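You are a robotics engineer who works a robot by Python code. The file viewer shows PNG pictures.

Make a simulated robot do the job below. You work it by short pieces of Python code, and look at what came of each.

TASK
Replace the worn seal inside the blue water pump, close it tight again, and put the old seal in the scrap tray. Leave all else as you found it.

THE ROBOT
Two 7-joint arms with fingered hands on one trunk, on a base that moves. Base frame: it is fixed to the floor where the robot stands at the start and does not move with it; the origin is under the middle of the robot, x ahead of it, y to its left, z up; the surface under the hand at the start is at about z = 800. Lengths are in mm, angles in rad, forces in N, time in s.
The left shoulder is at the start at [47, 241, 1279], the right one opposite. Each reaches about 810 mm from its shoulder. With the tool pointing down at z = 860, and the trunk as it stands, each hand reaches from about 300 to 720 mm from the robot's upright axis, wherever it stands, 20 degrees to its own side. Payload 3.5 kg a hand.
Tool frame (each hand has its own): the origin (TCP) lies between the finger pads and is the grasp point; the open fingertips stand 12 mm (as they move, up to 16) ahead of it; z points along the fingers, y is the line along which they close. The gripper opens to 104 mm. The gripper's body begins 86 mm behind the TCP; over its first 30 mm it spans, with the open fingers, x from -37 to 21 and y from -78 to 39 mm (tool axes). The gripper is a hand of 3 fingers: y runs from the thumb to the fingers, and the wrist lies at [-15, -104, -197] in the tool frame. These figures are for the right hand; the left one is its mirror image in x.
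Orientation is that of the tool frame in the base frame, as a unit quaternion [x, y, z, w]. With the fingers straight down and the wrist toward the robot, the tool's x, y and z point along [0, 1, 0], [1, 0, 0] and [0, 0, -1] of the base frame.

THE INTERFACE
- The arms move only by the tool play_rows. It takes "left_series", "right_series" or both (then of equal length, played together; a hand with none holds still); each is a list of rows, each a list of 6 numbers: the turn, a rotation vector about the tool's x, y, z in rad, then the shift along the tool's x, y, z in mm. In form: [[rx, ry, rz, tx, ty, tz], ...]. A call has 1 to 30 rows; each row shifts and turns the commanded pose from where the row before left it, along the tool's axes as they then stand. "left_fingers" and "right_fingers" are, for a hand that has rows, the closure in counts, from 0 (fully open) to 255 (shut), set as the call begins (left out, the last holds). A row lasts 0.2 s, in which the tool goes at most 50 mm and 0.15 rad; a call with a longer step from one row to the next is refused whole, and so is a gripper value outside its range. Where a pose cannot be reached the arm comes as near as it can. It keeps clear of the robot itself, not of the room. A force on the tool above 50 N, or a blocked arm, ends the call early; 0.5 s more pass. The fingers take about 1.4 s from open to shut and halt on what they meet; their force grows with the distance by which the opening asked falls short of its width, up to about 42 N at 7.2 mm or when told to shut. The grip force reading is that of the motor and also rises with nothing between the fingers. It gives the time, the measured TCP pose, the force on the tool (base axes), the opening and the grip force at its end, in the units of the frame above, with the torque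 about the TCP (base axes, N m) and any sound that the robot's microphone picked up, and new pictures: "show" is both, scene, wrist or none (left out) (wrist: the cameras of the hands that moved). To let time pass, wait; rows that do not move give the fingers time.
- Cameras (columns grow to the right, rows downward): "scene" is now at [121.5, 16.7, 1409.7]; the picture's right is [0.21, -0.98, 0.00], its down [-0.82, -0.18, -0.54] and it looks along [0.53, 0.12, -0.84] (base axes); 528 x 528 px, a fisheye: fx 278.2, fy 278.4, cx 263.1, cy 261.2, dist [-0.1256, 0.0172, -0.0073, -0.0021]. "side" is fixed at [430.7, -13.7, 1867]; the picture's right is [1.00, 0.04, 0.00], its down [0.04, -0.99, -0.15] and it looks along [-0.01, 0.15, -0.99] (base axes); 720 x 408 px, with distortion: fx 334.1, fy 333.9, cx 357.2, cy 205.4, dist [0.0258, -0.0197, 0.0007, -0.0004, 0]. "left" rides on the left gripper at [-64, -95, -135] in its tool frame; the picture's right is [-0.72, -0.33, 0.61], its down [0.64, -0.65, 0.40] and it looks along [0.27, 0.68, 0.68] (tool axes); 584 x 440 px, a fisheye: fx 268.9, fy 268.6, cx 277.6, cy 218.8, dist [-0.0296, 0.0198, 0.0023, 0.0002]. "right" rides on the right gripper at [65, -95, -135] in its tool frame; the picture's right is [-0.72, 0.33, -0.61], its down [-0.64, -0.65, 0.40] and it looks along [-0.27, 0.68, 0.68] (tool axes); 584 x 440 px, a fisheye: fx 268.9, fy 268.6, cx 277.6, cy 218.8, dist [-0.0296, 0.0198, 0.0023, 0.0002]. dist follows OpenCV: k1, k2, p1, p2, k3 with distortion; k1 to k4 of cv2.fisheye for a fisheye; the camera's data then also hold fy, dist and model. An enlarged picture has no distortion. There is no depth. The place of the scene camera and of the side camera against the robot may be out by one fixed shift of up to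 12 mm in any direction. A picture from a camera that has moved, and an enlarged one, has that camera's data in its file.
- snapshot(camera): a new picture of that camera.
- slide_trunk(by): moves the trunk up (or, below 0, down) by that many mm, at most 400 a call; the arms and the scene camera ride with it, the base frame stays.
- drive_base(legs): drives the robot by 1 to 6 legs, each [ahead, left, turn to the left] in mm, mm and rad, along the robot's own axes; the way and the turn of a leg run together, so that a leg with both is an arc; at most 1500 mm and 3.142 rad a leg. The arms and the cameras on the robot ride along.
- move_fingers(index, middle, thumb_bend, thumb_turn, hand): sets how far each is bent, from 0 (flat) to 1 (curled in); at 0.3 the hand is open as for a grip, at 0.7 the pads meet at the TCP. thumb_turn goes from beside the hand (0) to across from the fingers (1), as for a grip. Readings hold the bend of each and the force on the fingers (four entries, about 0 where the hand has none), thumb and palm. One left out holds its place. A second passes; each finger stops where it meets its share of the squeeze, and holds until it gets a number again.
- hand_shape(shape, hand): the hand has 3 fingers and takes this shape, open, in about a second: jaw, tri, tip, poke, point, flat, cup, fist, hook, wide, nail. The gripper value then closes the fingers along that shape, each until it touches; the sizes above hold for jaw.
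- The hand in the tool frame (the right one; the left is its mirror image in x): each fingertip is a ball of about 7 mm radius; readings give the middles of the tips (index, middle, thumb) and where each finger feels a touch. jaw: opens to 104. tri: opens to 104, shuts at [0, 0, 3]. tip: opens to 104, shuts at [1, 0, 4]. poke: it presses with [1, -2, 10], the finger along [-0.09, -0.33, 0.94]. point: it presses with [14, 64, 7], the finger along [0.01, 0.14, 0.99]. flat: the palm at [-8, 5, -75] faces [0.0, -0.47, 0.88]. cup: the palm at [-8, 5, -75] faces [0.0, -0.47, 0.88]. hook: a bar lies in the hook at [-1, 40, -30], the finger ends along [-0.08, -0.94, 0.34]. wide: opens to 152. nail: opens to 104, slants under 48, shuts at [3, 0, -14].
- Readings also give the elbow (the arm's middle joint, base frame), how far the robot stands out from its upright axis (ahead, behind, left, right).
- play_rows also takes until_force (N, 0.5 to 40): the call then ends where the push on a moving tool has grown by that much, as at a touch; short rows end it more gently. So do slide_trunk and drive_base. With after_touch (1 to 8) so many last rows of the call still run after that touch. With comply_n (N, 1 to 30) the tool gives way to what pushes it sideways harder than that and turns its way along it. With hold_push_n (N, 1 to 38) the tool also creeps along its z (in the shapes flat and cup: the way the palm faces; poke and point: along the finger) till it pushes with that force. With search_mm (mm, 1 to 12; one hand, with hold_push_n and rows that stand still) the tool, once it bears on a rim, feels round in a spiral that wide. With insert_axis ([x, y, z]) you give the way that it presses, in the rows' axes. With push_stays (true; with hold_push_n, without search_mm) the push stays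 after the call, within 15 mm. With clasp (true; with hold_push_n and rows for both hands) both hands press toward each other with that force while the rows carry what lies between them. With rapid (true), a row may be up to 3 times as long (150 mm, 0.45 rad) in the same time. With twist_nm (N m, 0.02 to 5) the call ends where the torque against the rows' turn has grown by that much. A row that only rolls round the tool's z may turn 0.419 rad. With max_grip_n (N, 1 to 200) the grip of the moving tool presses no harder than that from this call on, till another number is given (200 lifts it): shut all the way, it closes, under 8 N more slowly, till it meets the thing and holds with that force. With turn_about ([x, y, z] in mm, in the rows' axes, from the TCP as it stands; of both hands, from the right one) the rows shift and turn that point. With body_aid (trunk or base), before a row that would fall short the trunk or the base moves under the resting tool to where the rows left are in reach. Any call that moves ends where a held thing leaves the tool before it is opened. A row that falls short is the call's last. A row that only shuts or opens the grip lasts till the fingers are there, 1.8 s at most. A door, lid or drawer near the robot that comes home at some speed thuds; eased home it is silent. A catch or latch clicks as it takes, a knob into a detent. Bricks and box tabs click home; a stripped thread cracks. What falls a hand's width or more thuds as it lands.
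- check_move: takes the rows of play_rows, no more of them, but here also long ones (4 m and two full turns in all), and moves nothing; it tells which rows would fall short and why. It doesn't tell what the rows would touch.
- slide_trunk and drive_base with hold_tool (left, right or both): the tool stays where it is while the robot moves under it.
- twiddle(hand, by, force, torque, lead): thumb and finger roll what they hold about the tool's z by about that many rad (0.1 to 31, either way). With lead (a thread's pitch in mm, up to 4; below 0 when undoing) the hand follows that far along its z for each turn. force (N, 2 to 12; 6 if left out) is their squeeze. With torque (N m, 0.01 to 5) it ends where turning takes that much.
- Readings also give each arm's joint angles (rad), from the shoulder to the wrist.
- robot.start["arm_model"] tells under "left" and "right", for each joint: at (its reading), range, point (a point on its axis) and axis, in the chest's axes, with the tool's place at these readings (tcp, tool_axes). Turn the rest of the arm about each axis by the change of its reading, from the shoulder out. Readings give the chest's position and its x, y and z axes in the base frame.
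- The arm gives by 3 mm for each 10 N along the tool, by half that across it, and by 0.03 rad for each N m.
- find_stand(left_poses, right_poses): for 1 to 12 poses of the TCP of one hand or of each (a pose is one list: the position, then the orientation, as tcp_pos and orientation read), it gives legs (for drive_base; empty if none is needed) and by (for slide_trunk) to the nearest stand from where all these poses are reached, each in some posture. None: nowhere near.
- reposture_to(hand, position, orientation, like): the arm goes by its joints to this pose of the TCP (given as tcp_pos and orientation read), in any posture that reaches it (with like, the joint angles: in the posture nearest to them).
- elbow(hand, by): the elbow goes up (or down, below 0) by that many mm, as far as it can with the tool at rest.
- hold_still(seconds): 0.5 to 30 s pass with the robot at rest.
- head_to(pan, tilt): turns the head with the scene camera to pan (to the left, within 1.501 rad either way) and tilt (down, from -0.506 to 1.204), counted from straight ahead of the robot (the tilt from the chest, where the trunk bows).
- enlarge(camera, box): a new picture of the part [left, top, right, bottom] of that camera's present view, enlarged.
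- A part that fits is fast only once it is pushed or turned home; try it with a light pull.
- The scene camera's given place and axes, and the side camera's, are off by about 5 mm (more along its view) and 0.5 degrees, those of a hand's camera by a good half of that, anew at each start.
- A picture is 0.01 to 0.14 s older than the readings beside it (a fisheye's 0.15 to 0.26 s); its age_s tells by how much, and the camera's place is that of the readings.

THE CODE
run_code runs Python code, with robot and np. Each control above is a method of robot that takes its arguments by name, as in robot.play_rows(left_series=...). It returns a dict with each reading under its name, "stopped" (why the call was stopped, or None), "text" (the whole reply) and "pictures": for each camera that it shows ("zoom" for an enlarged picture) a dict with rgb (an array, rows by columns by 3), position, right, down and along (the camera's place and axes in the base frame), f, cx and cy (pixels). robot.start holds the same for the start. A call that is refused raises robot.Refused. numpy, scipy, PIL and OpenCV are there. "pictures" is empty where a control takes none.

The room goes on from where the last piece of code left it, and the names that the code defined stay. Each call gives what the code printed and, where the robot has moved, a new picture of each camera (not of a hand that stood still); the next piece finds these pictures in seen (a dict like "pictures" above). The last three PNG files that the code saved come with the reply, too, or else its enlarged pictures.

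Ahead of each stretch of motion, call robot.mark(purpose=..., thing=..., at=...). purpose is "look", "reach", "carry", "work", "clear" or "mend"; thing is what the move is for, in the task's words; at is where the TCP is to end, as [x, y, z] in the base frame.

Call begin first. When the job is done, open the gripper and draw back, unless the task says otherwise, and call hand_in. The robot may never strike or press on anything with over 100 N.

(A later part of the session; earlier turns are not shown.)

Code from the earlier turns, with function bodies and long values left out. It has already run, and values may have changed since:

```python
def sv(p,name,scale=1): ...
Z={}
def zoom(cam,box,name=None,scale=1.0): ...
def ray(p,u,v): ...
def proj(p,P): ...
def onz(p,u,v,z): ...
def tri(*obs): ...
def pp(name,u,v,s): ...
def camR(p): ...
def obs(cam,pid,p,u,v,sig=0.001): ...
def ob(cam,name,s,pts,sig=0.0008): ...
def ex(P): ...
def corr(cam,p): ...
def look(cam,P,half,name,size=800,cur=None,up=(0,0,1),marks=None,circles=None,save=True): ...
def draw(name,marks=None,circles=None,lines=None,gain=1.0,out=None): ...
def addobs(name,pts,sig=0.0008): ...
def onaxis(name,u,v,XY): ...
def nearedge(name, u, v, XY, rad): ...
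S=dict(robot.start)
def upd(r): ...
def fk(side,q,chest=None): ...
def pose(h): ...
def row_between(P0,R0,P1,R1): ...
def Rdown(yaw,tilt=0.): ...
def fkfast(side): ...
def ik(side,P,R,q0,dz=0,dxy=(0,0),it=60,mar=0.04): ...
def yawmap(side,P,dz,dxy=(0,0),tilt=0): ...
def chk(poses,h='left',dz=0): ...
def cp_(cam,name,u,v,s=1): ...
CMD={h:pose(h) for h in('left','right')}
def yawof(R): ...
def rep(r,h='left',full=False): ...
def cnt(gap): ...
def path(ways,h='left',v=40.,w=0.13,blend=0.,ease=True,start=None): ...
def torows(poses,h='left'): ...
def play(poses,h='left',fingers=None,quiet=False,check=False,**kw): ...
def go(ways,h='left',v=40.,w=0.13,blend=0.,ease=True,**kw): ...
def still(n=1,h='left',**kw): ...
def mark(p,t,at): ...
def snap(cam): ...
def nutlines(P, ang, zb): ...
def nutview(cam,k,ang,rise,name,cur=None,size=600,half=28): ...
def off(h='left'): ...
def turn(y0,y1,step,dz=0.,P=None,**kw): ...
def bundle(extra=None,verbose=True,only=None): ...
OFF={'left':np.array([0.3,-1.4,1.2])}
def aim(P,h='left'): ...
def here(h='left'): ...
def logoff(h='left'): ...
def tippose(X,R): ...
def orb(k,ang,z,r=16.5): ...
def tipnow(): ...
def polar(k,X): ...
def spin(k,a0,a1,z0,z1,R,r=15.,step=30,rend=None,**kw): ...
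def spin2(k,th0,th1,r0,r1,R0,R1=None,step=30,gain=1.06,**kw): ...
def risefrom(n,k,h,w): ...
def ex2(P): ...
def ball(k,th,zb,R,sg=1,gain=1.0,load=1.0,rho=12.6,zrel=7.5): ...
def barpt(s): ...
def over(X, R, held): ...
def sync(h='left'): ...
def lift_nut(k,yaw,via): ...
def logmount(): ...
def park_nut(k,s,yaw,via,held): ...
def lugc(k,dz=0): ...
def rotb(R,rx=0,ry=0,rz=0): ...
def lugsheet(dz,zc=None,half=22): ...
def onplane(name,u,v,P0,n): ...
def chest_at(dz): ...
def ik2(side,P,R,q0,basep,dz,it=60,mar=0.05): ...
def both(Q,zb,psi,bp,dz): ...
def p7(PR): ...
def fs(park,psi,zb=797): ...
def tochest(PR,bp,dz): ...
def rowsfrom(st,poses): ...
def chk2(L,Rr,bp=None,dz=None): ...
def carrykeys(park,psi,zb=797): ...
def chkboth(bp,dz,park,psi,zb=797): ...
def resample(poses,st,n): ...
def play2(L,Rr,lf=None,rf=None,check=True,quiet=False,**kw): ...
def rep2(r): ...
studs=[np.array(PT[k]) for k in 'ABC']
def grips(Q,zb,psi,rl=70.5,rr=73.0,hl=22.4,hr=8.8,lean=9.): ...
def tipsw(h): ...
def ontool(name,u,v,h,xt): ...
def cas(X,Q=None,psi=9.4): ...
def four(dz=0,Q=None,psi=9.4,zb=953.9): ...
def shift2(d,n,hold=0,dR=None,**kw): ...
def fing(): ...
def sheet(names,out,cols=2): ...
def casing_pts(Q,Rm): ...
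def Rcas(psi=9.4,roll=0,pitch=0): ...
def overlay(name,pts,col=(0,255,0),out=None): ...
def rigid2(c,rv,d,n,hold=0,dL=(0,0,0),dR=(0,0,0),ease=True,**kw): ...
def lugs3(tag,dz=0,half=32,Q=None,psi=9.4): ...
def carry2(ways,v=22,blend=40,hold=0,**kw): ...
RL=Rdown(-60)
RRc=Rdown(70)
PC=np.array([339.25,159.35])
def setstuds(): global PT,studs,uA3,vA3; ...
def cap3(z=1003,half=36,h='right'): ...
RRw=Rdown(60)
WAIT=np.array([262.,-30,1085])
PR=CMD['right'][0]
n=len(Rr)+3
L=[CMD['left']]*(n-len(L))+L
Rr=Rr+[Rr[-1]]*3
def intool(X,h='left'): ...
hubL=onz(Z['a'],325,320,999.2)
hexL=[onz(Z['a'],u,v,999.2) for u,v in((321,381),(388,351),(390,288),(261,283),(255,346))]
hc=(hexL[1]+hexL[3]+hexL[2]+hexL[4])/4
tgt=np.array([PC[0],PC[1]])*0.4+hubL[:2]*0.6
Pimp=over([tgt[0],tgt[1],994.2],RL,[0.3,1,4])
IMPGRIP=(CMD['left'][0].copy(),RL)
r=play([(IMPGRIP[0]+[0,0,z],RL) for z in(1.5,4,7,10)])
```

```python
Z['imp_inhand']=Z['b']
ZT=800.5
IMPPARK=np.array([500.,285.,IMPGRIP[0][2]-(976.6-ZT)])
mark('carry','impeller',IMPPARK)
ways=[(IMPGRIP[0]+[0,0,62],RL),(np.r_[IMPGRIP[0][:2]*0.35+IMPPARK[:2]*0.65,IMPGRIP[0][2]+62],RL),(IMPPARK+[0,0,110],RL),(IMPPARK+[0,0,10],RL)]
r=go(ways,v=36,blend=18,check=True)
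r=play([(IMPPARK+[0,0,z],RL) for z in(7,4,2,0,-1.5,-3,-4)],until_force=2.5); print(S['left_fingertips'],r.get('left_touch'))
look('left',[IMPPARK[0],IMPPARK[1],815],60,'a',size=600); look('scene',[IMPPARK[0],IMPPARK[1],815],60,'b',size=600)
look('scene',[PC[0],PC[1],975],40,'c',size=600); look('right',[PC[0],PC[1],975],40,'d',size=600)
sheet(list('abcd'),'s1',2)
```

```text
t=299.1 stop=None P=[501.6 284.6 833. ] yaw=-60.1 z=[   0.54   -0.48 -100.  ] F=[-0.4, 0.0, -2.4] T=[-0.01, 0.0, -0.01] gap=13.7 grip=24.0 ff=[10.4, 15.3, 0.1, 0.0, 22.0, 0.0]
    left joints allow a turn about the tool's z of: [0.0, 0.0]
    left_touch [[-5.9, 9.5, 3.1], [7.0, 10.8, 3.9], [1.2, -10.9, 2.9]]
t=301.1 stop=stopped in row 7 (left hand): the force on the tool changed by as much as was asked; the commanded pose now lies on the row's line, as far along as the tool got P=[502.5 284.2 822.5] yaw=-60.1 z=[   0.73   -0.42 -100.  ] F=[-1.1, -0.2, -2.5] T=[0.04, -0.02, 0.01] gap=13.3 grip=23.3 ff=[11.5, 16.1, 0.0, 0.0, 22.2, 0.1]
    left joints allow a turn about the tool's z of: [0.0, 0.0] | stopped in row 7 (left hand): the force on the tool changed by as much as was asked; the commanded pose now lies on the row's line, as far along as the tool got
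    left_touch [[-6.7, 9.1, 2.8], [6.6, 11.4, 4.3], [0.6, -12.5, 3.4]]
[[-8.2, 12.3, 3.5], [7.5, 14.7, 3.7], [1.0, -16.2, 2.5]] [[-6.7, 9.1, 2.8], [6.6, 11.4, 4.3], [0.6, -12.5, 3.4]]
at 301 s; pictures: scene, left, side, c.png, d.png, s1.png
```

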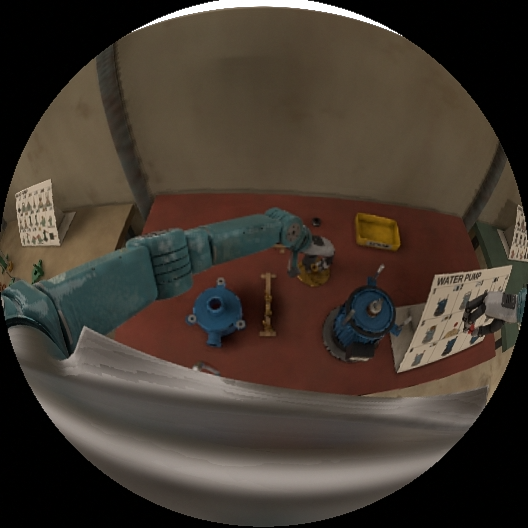

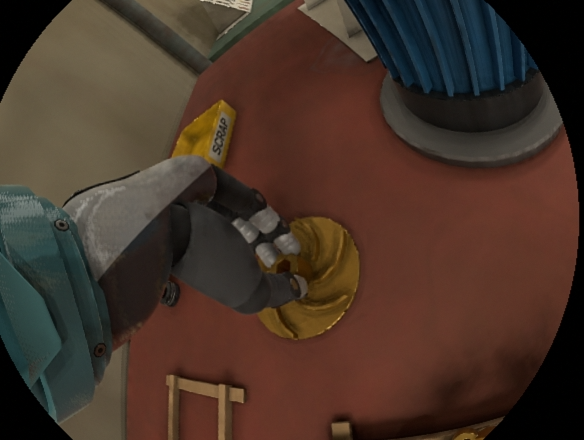

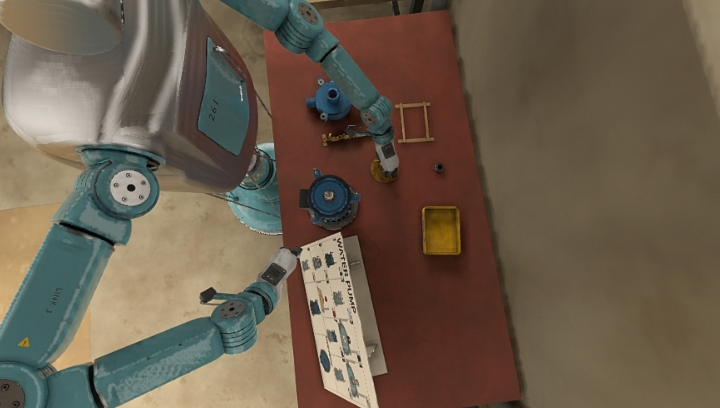

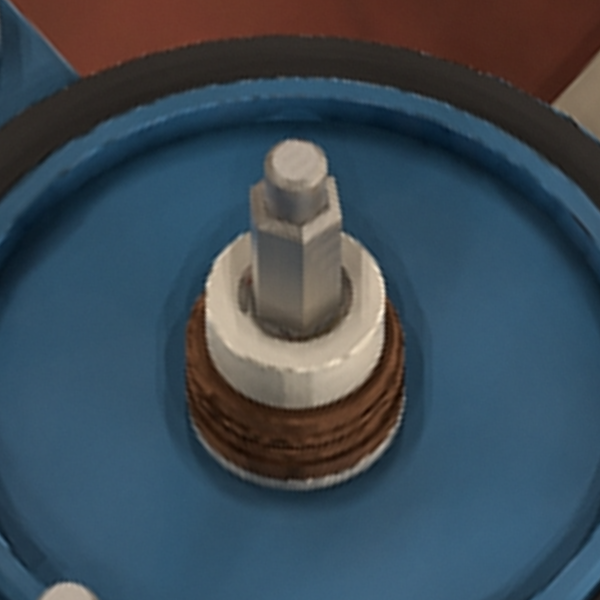

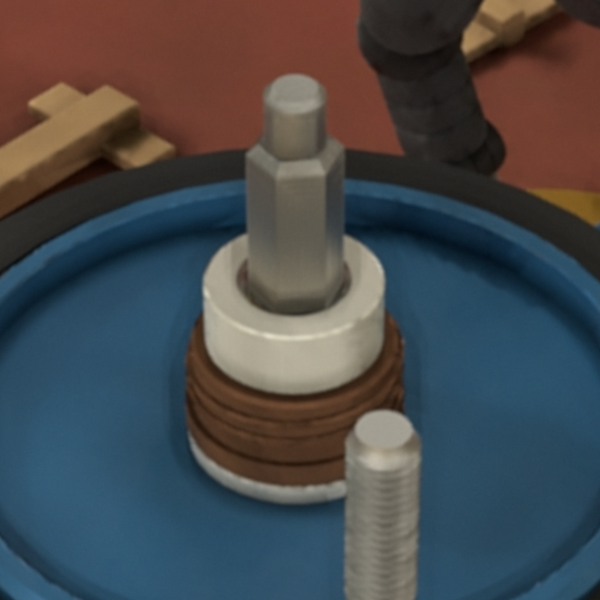

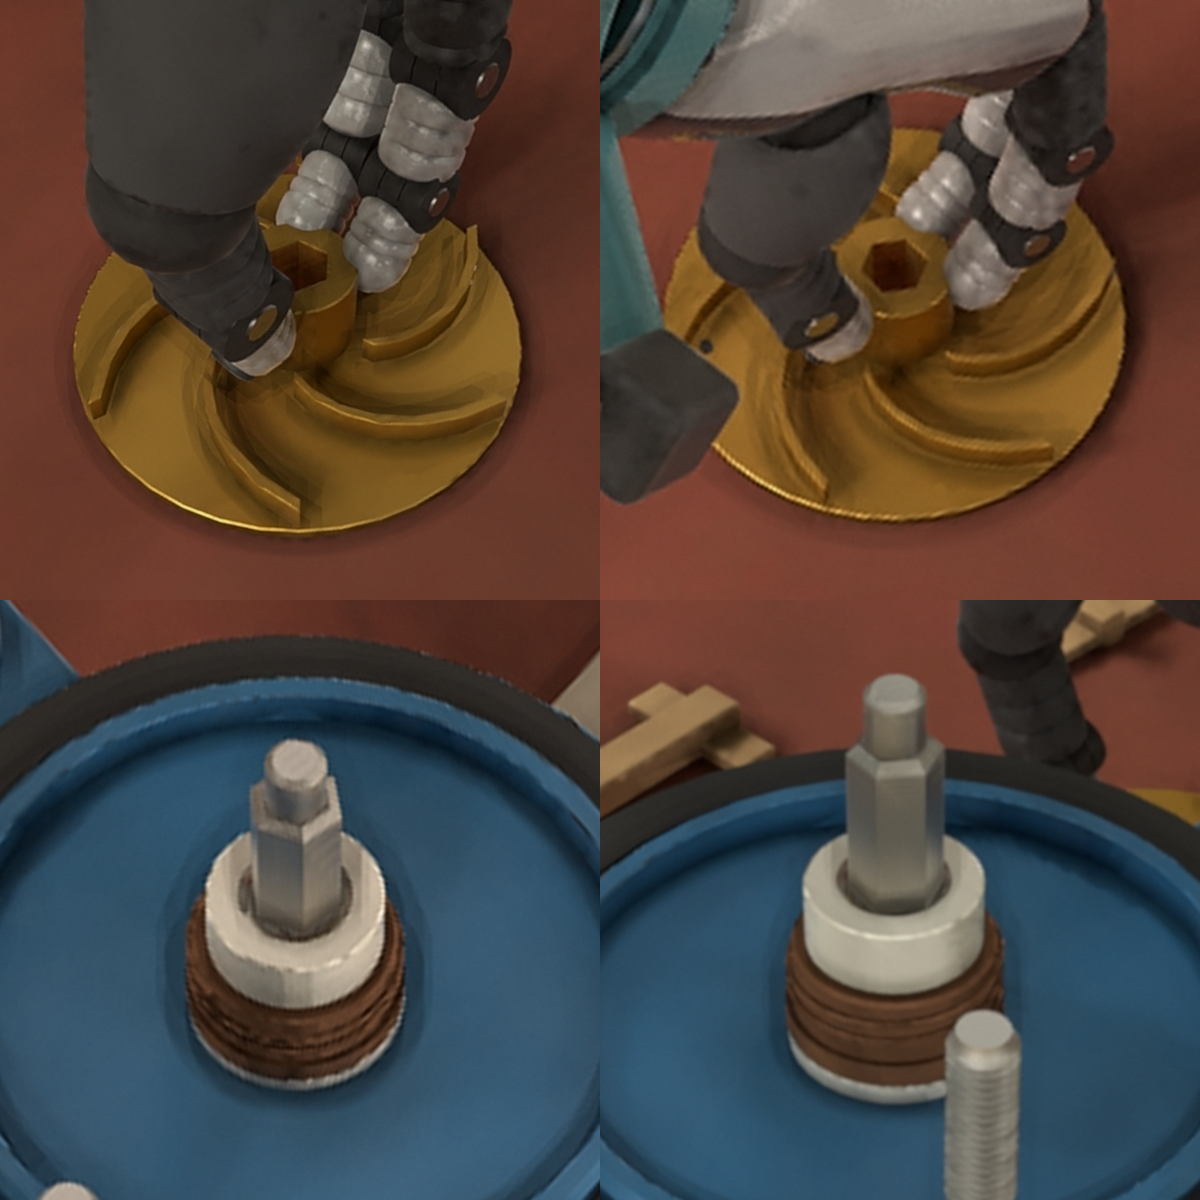

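```python
def frontz(name,u,v,C,r):
    o,d=ray(Z[name],u,v); a=d[:2]@d[:2]; w=o[:2]-np.array(C[:2]); b=2*w@d[:2]; c=w@w-r*r; t=(-b-np.sqrt(b*b-4*a*c))/(2*a); return round(o[2]+t*d[2],1)
tip=tri((Z['c'],296,163),(Z['d'],294,89)); print(tip); CS=tip[0][:2]
for nm,n,u,v,rr in(('spacer top','d',294,337,12),('spacer bot','d',294,393,12),('seal bot','d',294,487,14),('seat bot','d',294,505,14.3),('spacer top','c',296,371,12),('spacer bot','c',296,409,12),('seal bot','c',296,480,14),('seat bot','c',296,491,14.3)):
    print(nm,n,frontz(n,u,v,CS,rr))
Z['stack_c']=Z['c']; Z['stack_d']=Z['d']
CMD['left']=(np.array([500,285,820.6]),RL); OFF['left']=np.array([1.8,-0.5,1.8])
r=play([(np.array([500,285,819.6]),RL)],quiet=True); IMPPARK=CMD['left'][0].copy()
mark('clear','impeller',IMPPARK+[0,0,60])
r=still(1,fingers=cnt(44))
SPG=IMPGRIP[0]+[0,0,(966.5+7.6)-994.2]
mark('reach','spacer',SPG)
ways=[(IMPPARK+[0,0,110],RL),(np.r_[IMPGRIP[0][:2]*0.35+IMPPARK[:2]*0.65,1045],RL),(np.r_[SPG[:2],1045],RL),(SPG+[0,0,30],RL)]
r=go(ways,v=40,blend=18,check=True)
cap3(985,40,'left')
```

```text
(array([ 338.89,  160.3 , 1008.84]), [0.21, 0.21])
spacer top d 978.2
spacer bot d 968.5
seal bot d 953.4
seat bot d 950.3
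spacer top c 977.7
spacer bot c 968.1
seal bot c 952.7
seat bot c 950.3
t=302.9 stop=None P=[501.6 284.7 821.4] yaw=-60.1 z=[   0.73   -0.42 -100.  ] F=[0.8, -0.1, 0.4] T=[0.02, 0.03, -0.01] gap=43.3 grip=0.0 ff=[0.1, 0.0, 0.0, 0.0, 0.1, 0.1]
    left joints allow a turn about the tool's z of: [0.0, 0.0]
    left_mean force [0.07, 0.04, 0.45]
t=305.8 stop=None P=[ 338.6  157.8 1008.7] yaw=-60.1 z=[   0.54   -0.48 -100.  ] F=[1.0, -0.5, 0.8] T=[0.02, 0.0, -0.02] gap=43.6 grip=0.0 ff=[0.0, 0.0, 0.0, 0.0, 0.0, 0.1]
    left joints allow a turn about the tool's z of: [1.571, -1.047]
at 306 s; pictures: scene, left, side, b.png, c.png, s1.png
```

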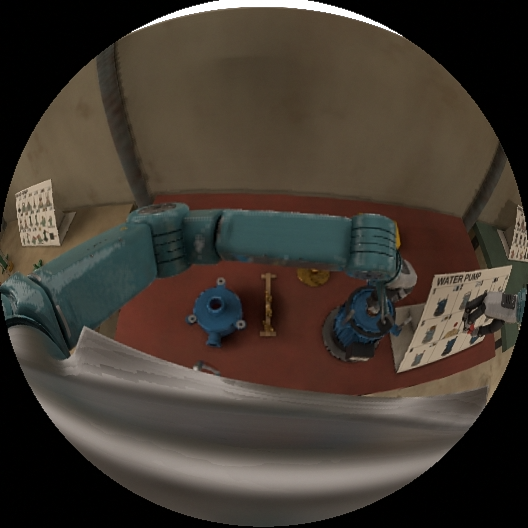

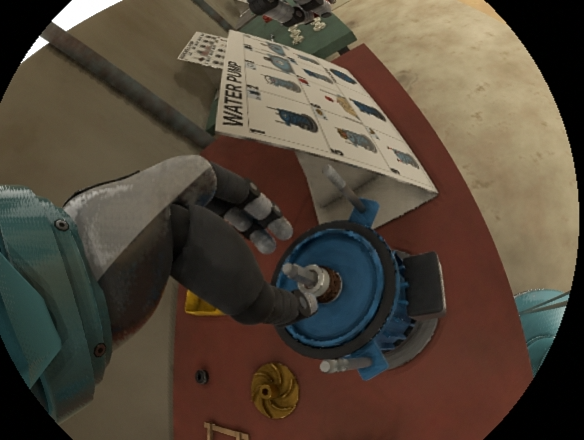

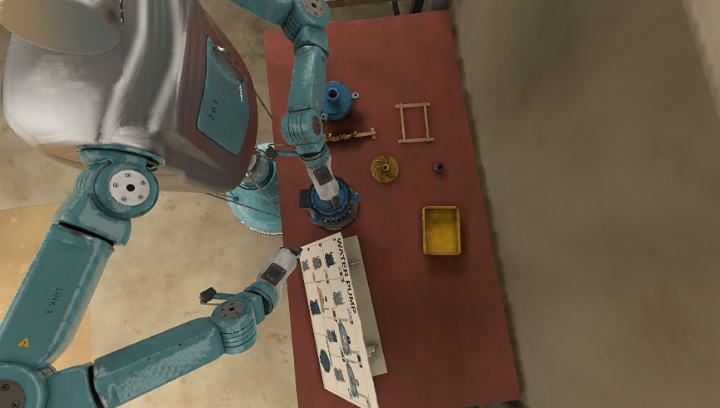

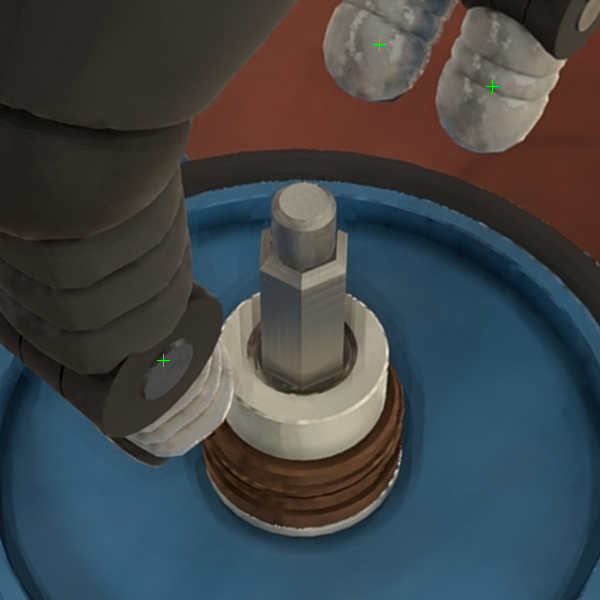

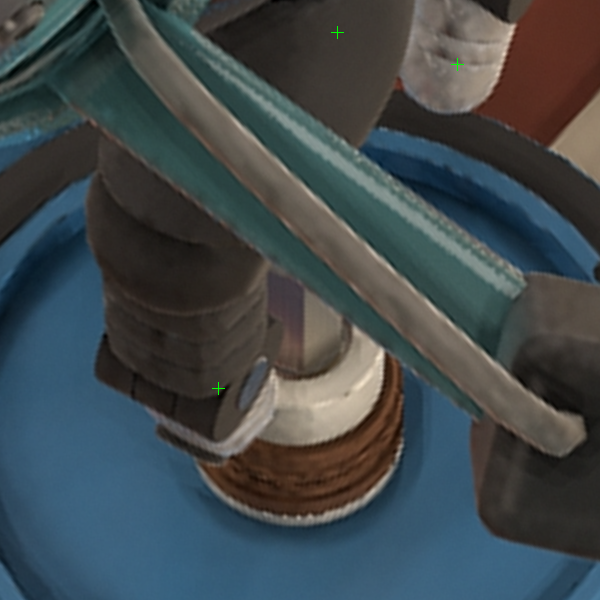

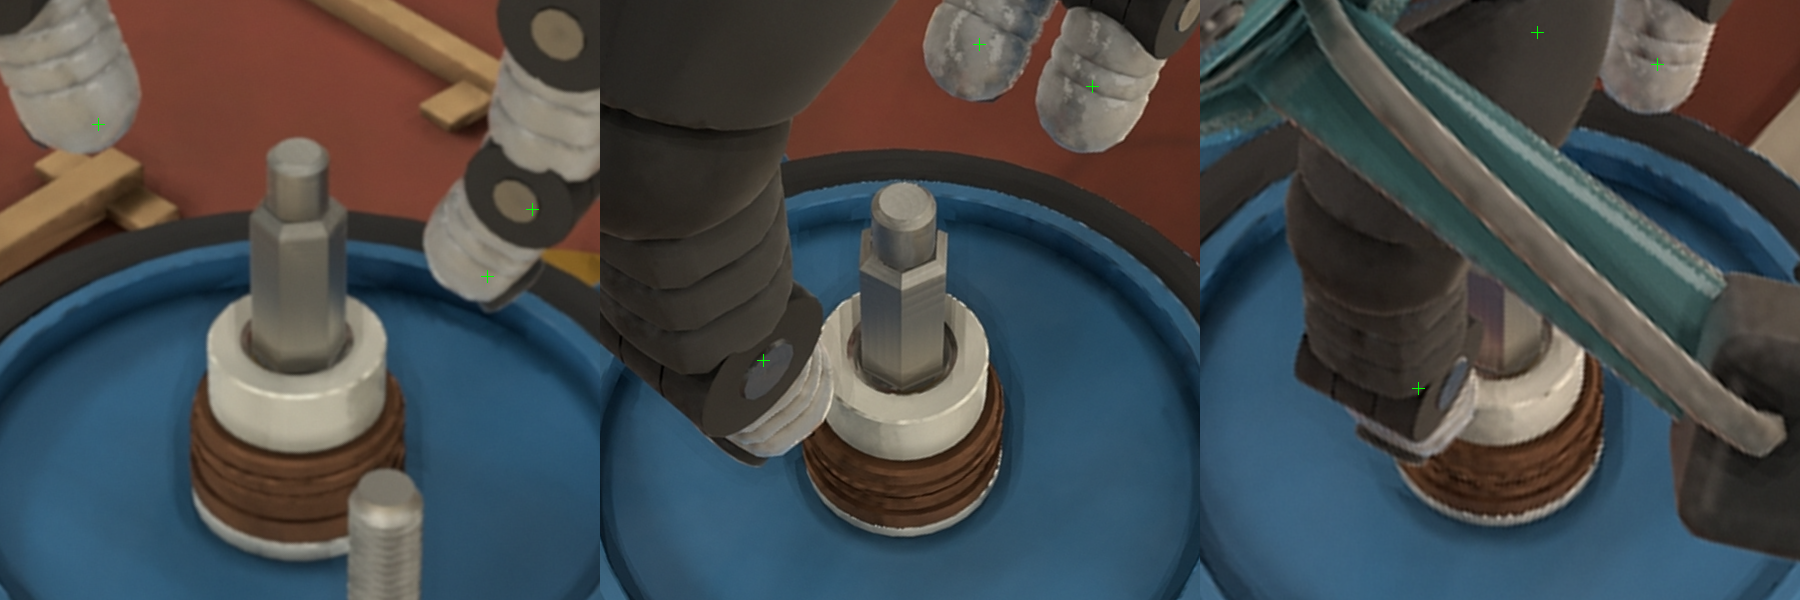

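```python
r=go([(SPG,RL)],v=12,max_grip_n=12)
r=still(1,fingers=255,max_grip_n=12); print(S['left_fingertips'],r.get('left_touch'))
mark('work','spacer (lift off the shaft)',SPG+[0,0,55])
r=play([(SPG+[0,0,z],RL) for z in(1.5,4,8,14)]); print(S['left_fingertips'],r.get('left_touch'))
cap3(985,40,'left')
```

```text
t=307.0 stop=None P=[339.4 159.4 979.7] yaw=-60.1 z=[   0.35   -0.53 -100.  ] F=[0.2, 0.2, -0.2] T=[-0.01, 0.03, -0.03] gap=43.6 grip=0.0 ff=[0.0, 0.0, 0.0, 0.0, 0.0, 0.0]
    left joints allow a turn about the tool's z of: [1.571, -1.047]
t=308.5 stop=None P=[339.2 159.1 980. ] yaw=-60.1 z=[   0.35   -0.53 -100.  ] F=[1.2, 0.0, -0.3] T=[-0.03, -0.03, 0.02] gap=17.0 grip=8.3 ff=[2.4, 3.8, 0.1, 0.0, 5.3, 0.1]
    left joints allow a turn about the tool's z of: [1.571, -1.047]
    left_mean force [0.14, -0.01, 0.08]
    left_touch [[-5.3, 11.0, 3.4], [6.4, 11.0, 4.1], [-1.3, -11.5, 3.1]]
[[-9.3, 15.4, 3.6], [8.9, 14.9, 4.0], [0.8, -16.8, 3.9]] [[-5.3, 11.0, 3.4], [6.4, 11.0, 4.1], [-1.3, -11.5, 3.1]]
t=309.7 stop=None P=[338.9 159.3 993.8] yaw=-60.1 z=[   0.35   -0.53 -100.  ] F=[0.3, 0.2, -0.9] T=[0.0, 0.0, 0.02] gap=15.7 grip=8.7 ff=[3.5, 5.4, 0.0, 0.0, 7.7, 0.2]
    left joints allow a turn about the tool's z of: [1.571, -1.047]
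    left_touch [[-5.2, 12.3, 4.2], [6.5, 11.2, 4.6], [-1.0, -10.5, 3.2]]
[[-9.3, 15.4, 3.6], [8.1, 14.9, 4.0], [-0.9, -16.5, 3.5]] [[-5.2, 12.3, 4.2], [6.5, 11.2, 4.6], [-1.0, -10.5, 3.2]]
at 310 s; pictures: scene, left, side, b.png, c.png, s1.png
```

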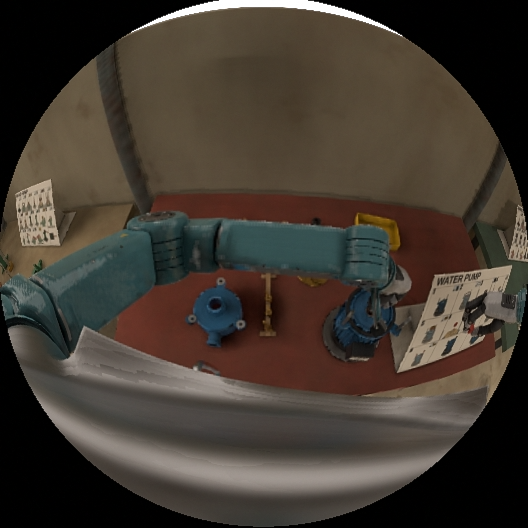

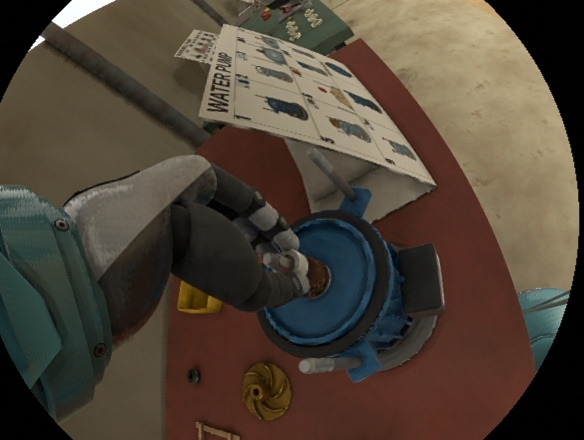

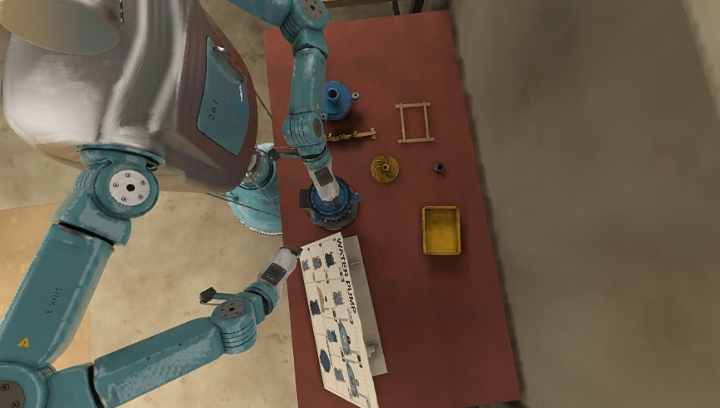

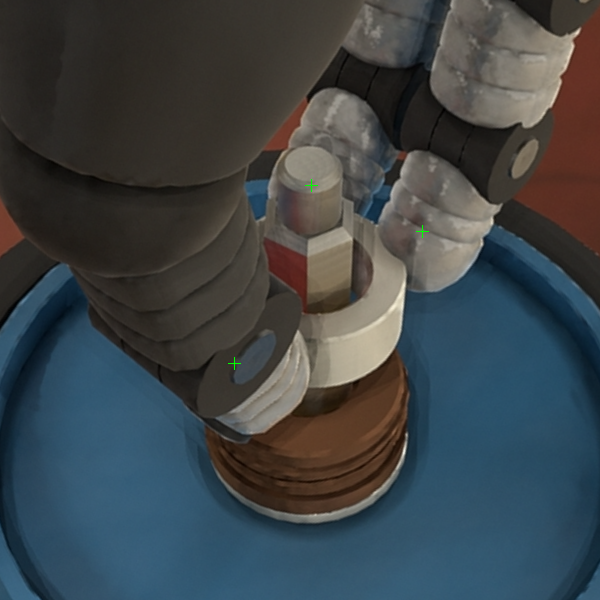

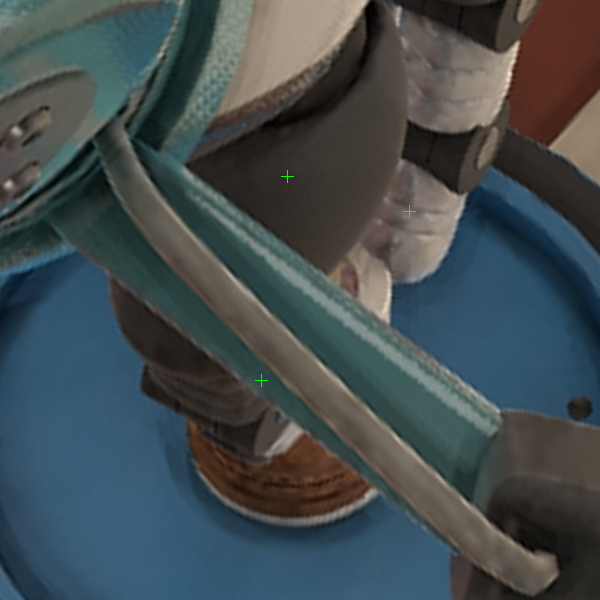

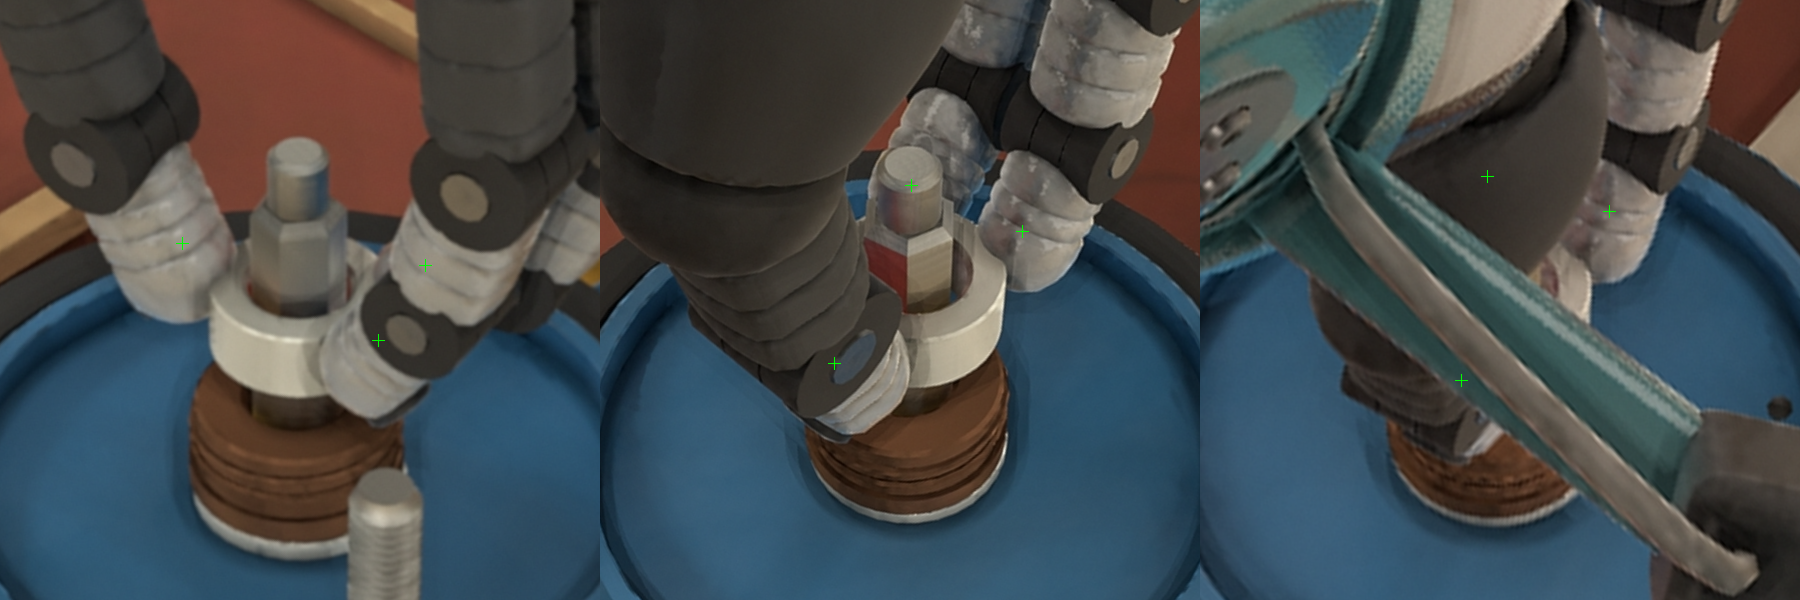

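```python
cap3(985,30,'left'); print(S['time_s'],Z['a']['z0'].get('age_s'),Z['b']['z0'].get('age_s'))
```

```text
309.7 0.232 0.181
at 310 s; pictures: b.png, c.png, s1.png
```

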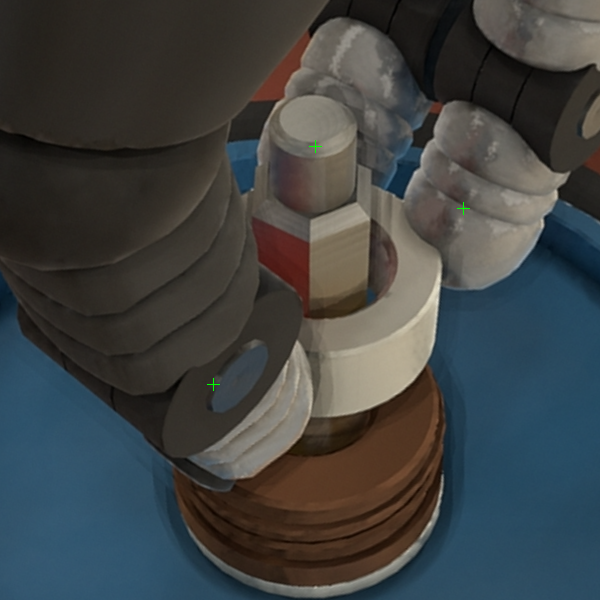

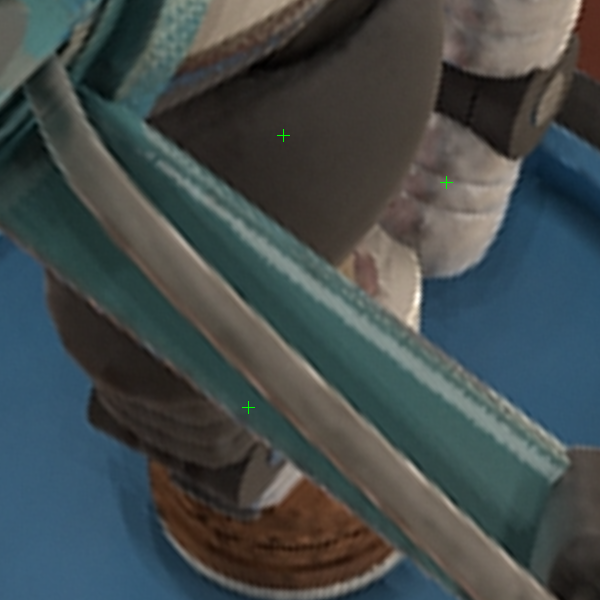

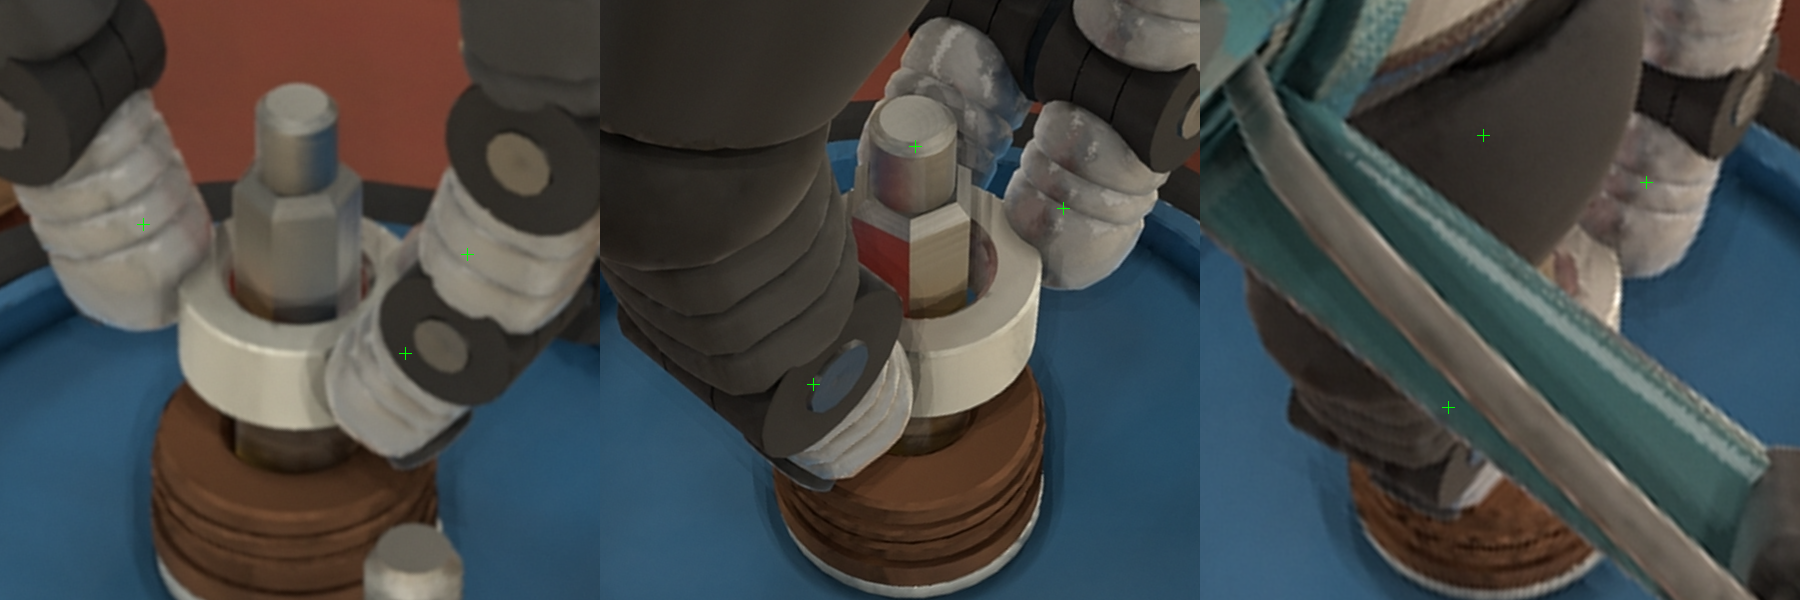

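```python
SPPARK=np.array([405.,312.,809.8])
mark('carry','spacer',SPPARK)
ways=[(np.r_[SPG[:2],1052],RL),(np.r_[SPG[:2]*0.25+SPPARK[:2]*0.75,1052],RL),(SPPARK+[0,0,150],RL),(SPPARK+[0,0,5],RL)]
pl=path(ways,v=38,blend=18)+[(SPPARK+[0,0,z],RL) for z in(2,0.5,0,0)]
r=play(pl,check=True); print(S['left_fingertips'],r.get('left_touch'))
look('left',[SPPARK[0],SPPARK[1],808],35,'a',size=600); look('scene',[SPPARK[0],SPPARK[1],808],35,'b',size=600)
look('scene',[PC[0],PC[1],975],40,'c',size=600); look('right',[PC[0],PC[1],975],40,'d',size=600)
Z['old_c']=Z['c']; Z['old_d']=Z['d']
sheet(list('abcd'),'s1',2)
```

```text
t=313.8 stop=None P=[408.2 310.8 811.7] yaw=-60.1 z=[   0.35   -0.53 -100.  ] F=[-0.8, 0.7, 2.4] T=[0.07, 0.01, -0.01] gap=16.1 grip=11.8 ff=[4.4, 6.3, 0.0, 0.0, 12.3, 0.0]
    left joints allow a turn about the tool's z of: [0.175, -1.396]
    left_touch [[-5.1, 11.4, 3.4], [6.7, 11.1, 4.0], [-0.7, -12.0, 4.6]]
[[-7.9, 15.3, 3.9], [8.7, 15.6, 4.0], [0.3, -14.9, 3.0]] [[-5.1, 11.4, 3.4], [6.7, 11.1, 4.0], [-0.7, -12.0, 4.6]]
at 314 s; pictures: scene, left, side, c.png, d.png, s1.png
```

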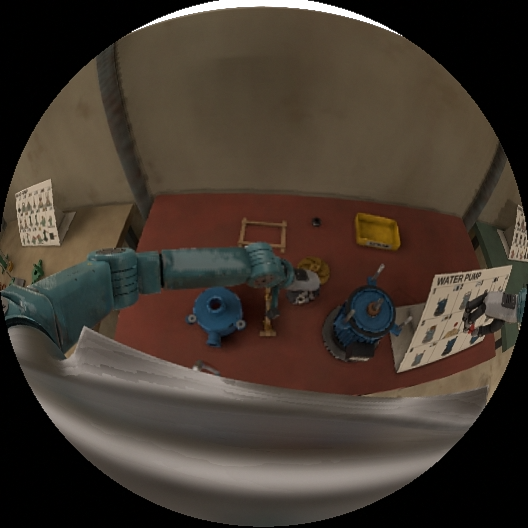

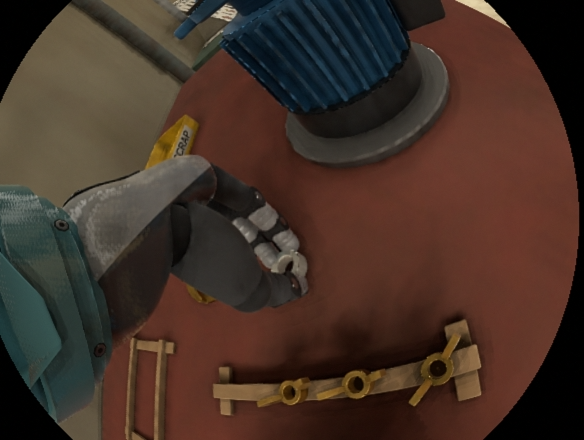

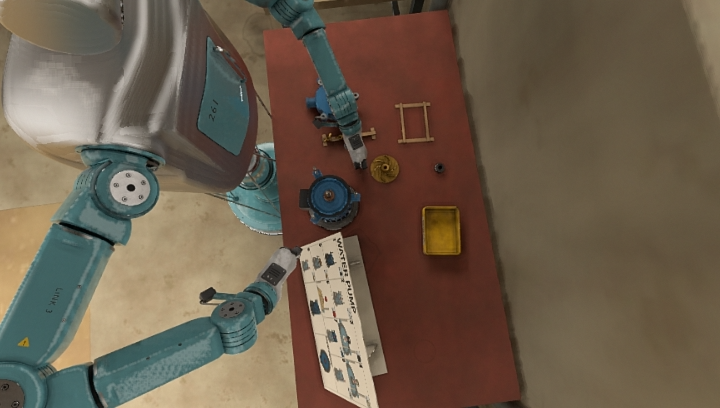

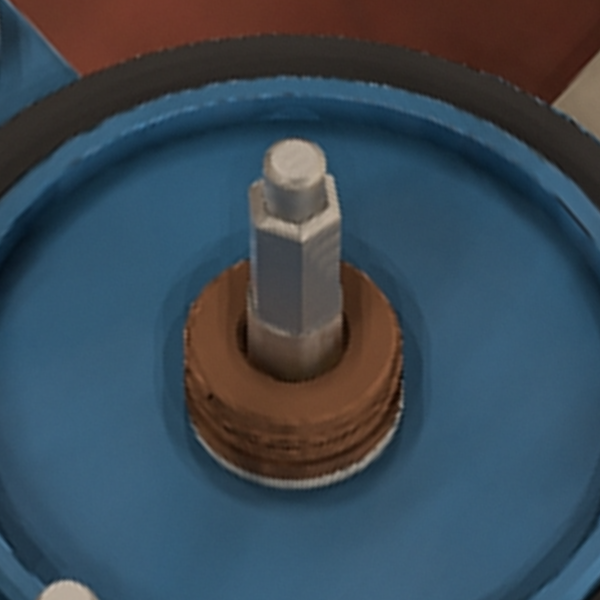

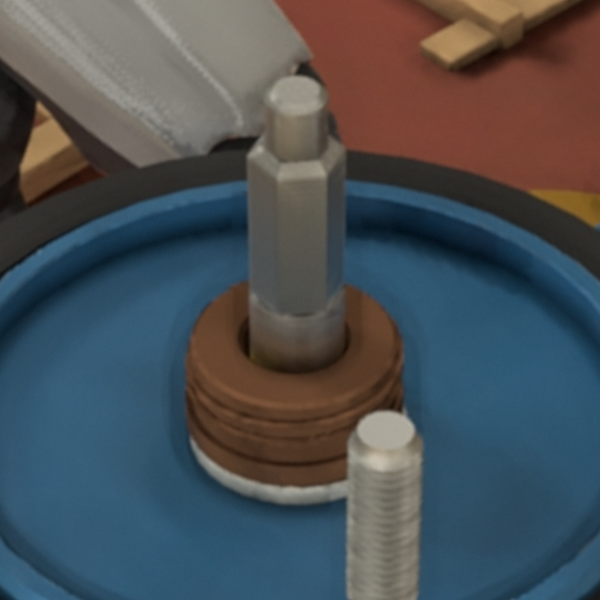

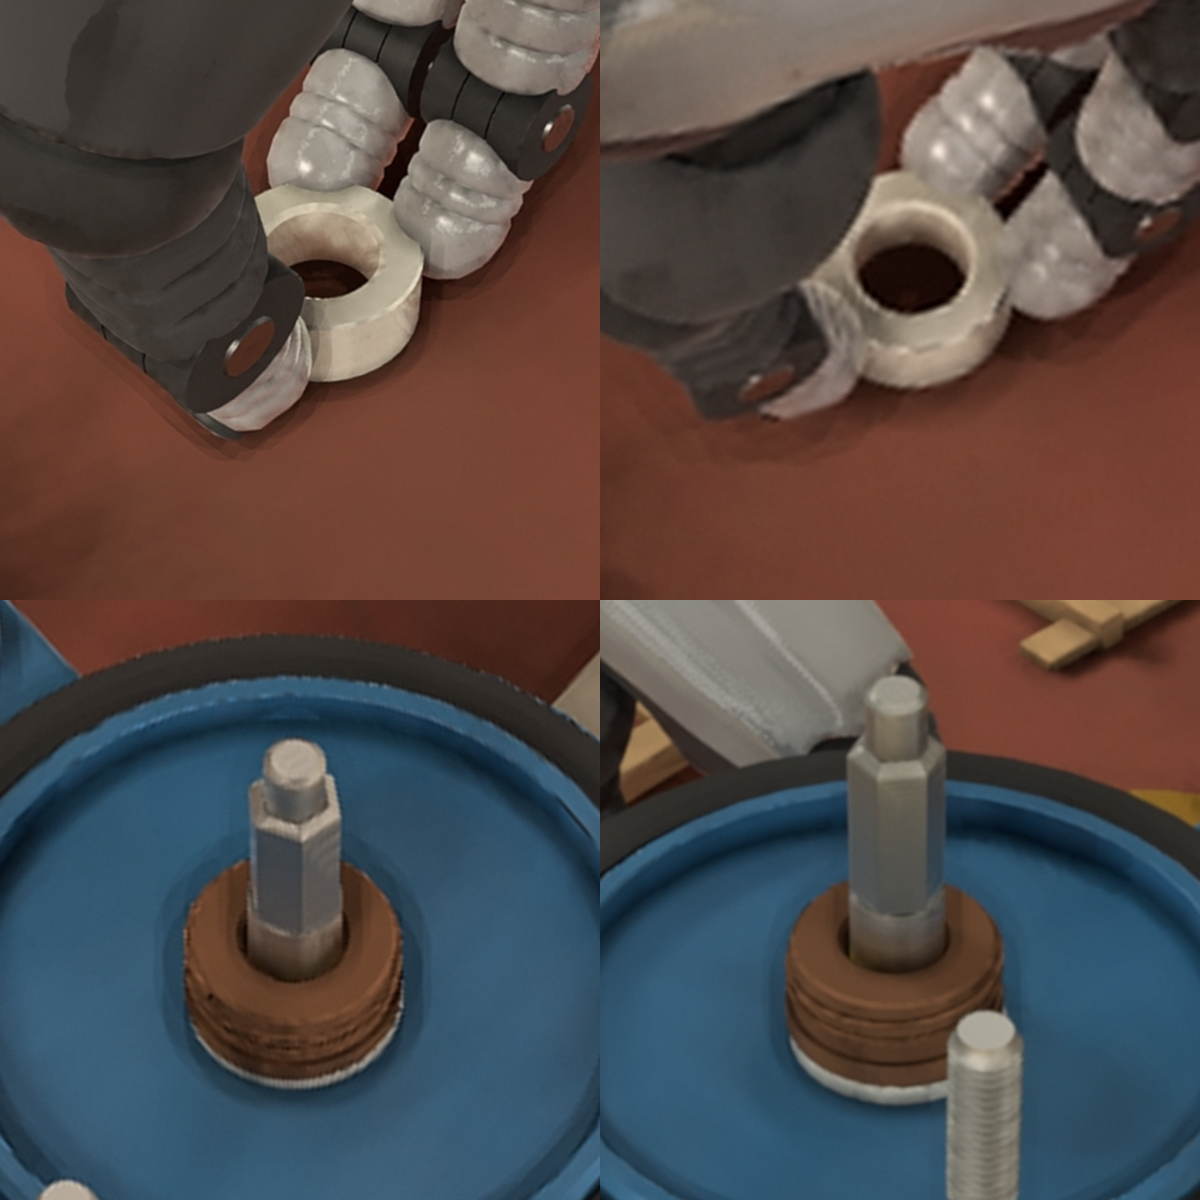

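```python
mark('clear','spacer',SPPARK+[0,0,60])
r=play([(SPPARK+[0,0,0.7],RL)],fingers=cnt(44),quiet=True)
SEG=np.r_[SPG[:2],964.8]
mark('reach','worn seal',SEG)
ways=[(SPPARK+[0,0,150],RL),(np.r_[SPG[:2]*0.25+SPPARK[:2]*0.75,1046],RL),(np.r_[SPG[:2],1046],RL),(SEG+[0,0,22],RL)]
pl=path(ways,v=40,blend=18)+[(SEG+[0,0,z],RL) for z in(12,5,1,0)]
r=play(pl,check=True,max_grip_n=16)
r=still(1,fingers=255,max_grip_n=16); print(S['left_fingertips'],r.get('left_touch'))
mark('work','worn seal (lift off the shaft)',SEG+[0,0,70])
r=play([(SEG+[0,0,z],RL) for z in(1.5,4,8,14,14)]); print(S['left_fingertips'],r.get('left_touch'))
cap3(975,40,'left')
look('side',[685,90,815],110,'d',size=600); look('scene',[685,90,815],110,'e',size=600); look('side',[680,292,810],25,'f',size=600)
sheet(list('abcdef'),'s1',3)
```

```text
t=318.9 stop=None P=[339.9 159.2 967.3] yaw=-60.1 z=[   0.35   -0.53 -100.  ] F=[-0.7, 0.4, -0.3] T=[-0.01, -0.03, -0.01] gap=43.4 grip=0.1 ff=[0.0, 0.1, 0.1, 0.0, 0.1, 0.0]
    left joints allow a turn about the tool's z of: [1.396, -0.873]
t=320.6 stop=None P=[340.1 158.8 966.9] yaw=-60.1 z=[   0.35   -0.53 -100.  ] F=[1.4, 0.1, 1.0] T=[0.0, -0.02, 0.01] gap=19.2 grip=16.1 ff=[7.6, 9.0, 0.0, 0.0, 14.7, 0.0]
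    left joints allow a turn about the tool's z of: [1.396, -0.873]
    left_mean force [0.3, -0.3, 0.2]
    left_touch [[-6.4, 13.1, 3.5], [6.0, 13.2, 6.2], [-0.5, -12.8, 2.8]]
[[-9.1, 15.7, 4.4], [9.2, 15.8, 4.0], [-0.7, -17.6, 2.3]] [[-6.4, 13.1, 3.5], [6.0, 13.2, 6.2], [-0.5, -12.8, 2.8]]
t=321.7 stop=None P=[339.7 158.4 981.6] yaw=-60.1 z=[   0.35   -0.53 -100.  ] F=[-0.7, -0.3, -0.9] T=[-0.01, -0.01, 0.0] gap=19.1 grip=15.7 ff=[7.9, 8.6, 0.0, 0.0, 14.9, 0.1]
    left joints allow a turn about the tool's z of: [1.571, -1.047]
    left_touch [[-6.1, 12.3, 3.9], [5.4, 12.1, 5.8], [-0.5, -12.8, 3.3]]
[[-10.5, 16.2, 4.1], [9.2, 15.8, 4.0], [-0.3, -17.3, 2.0]] [[-6.1, 12.3, 3.9], [5.4, 12.1, 5.8], [-0.5, -12.8, 3.3]]
at 322 s; pictures: scene, left, side, e.png, f.png, s1.png
```

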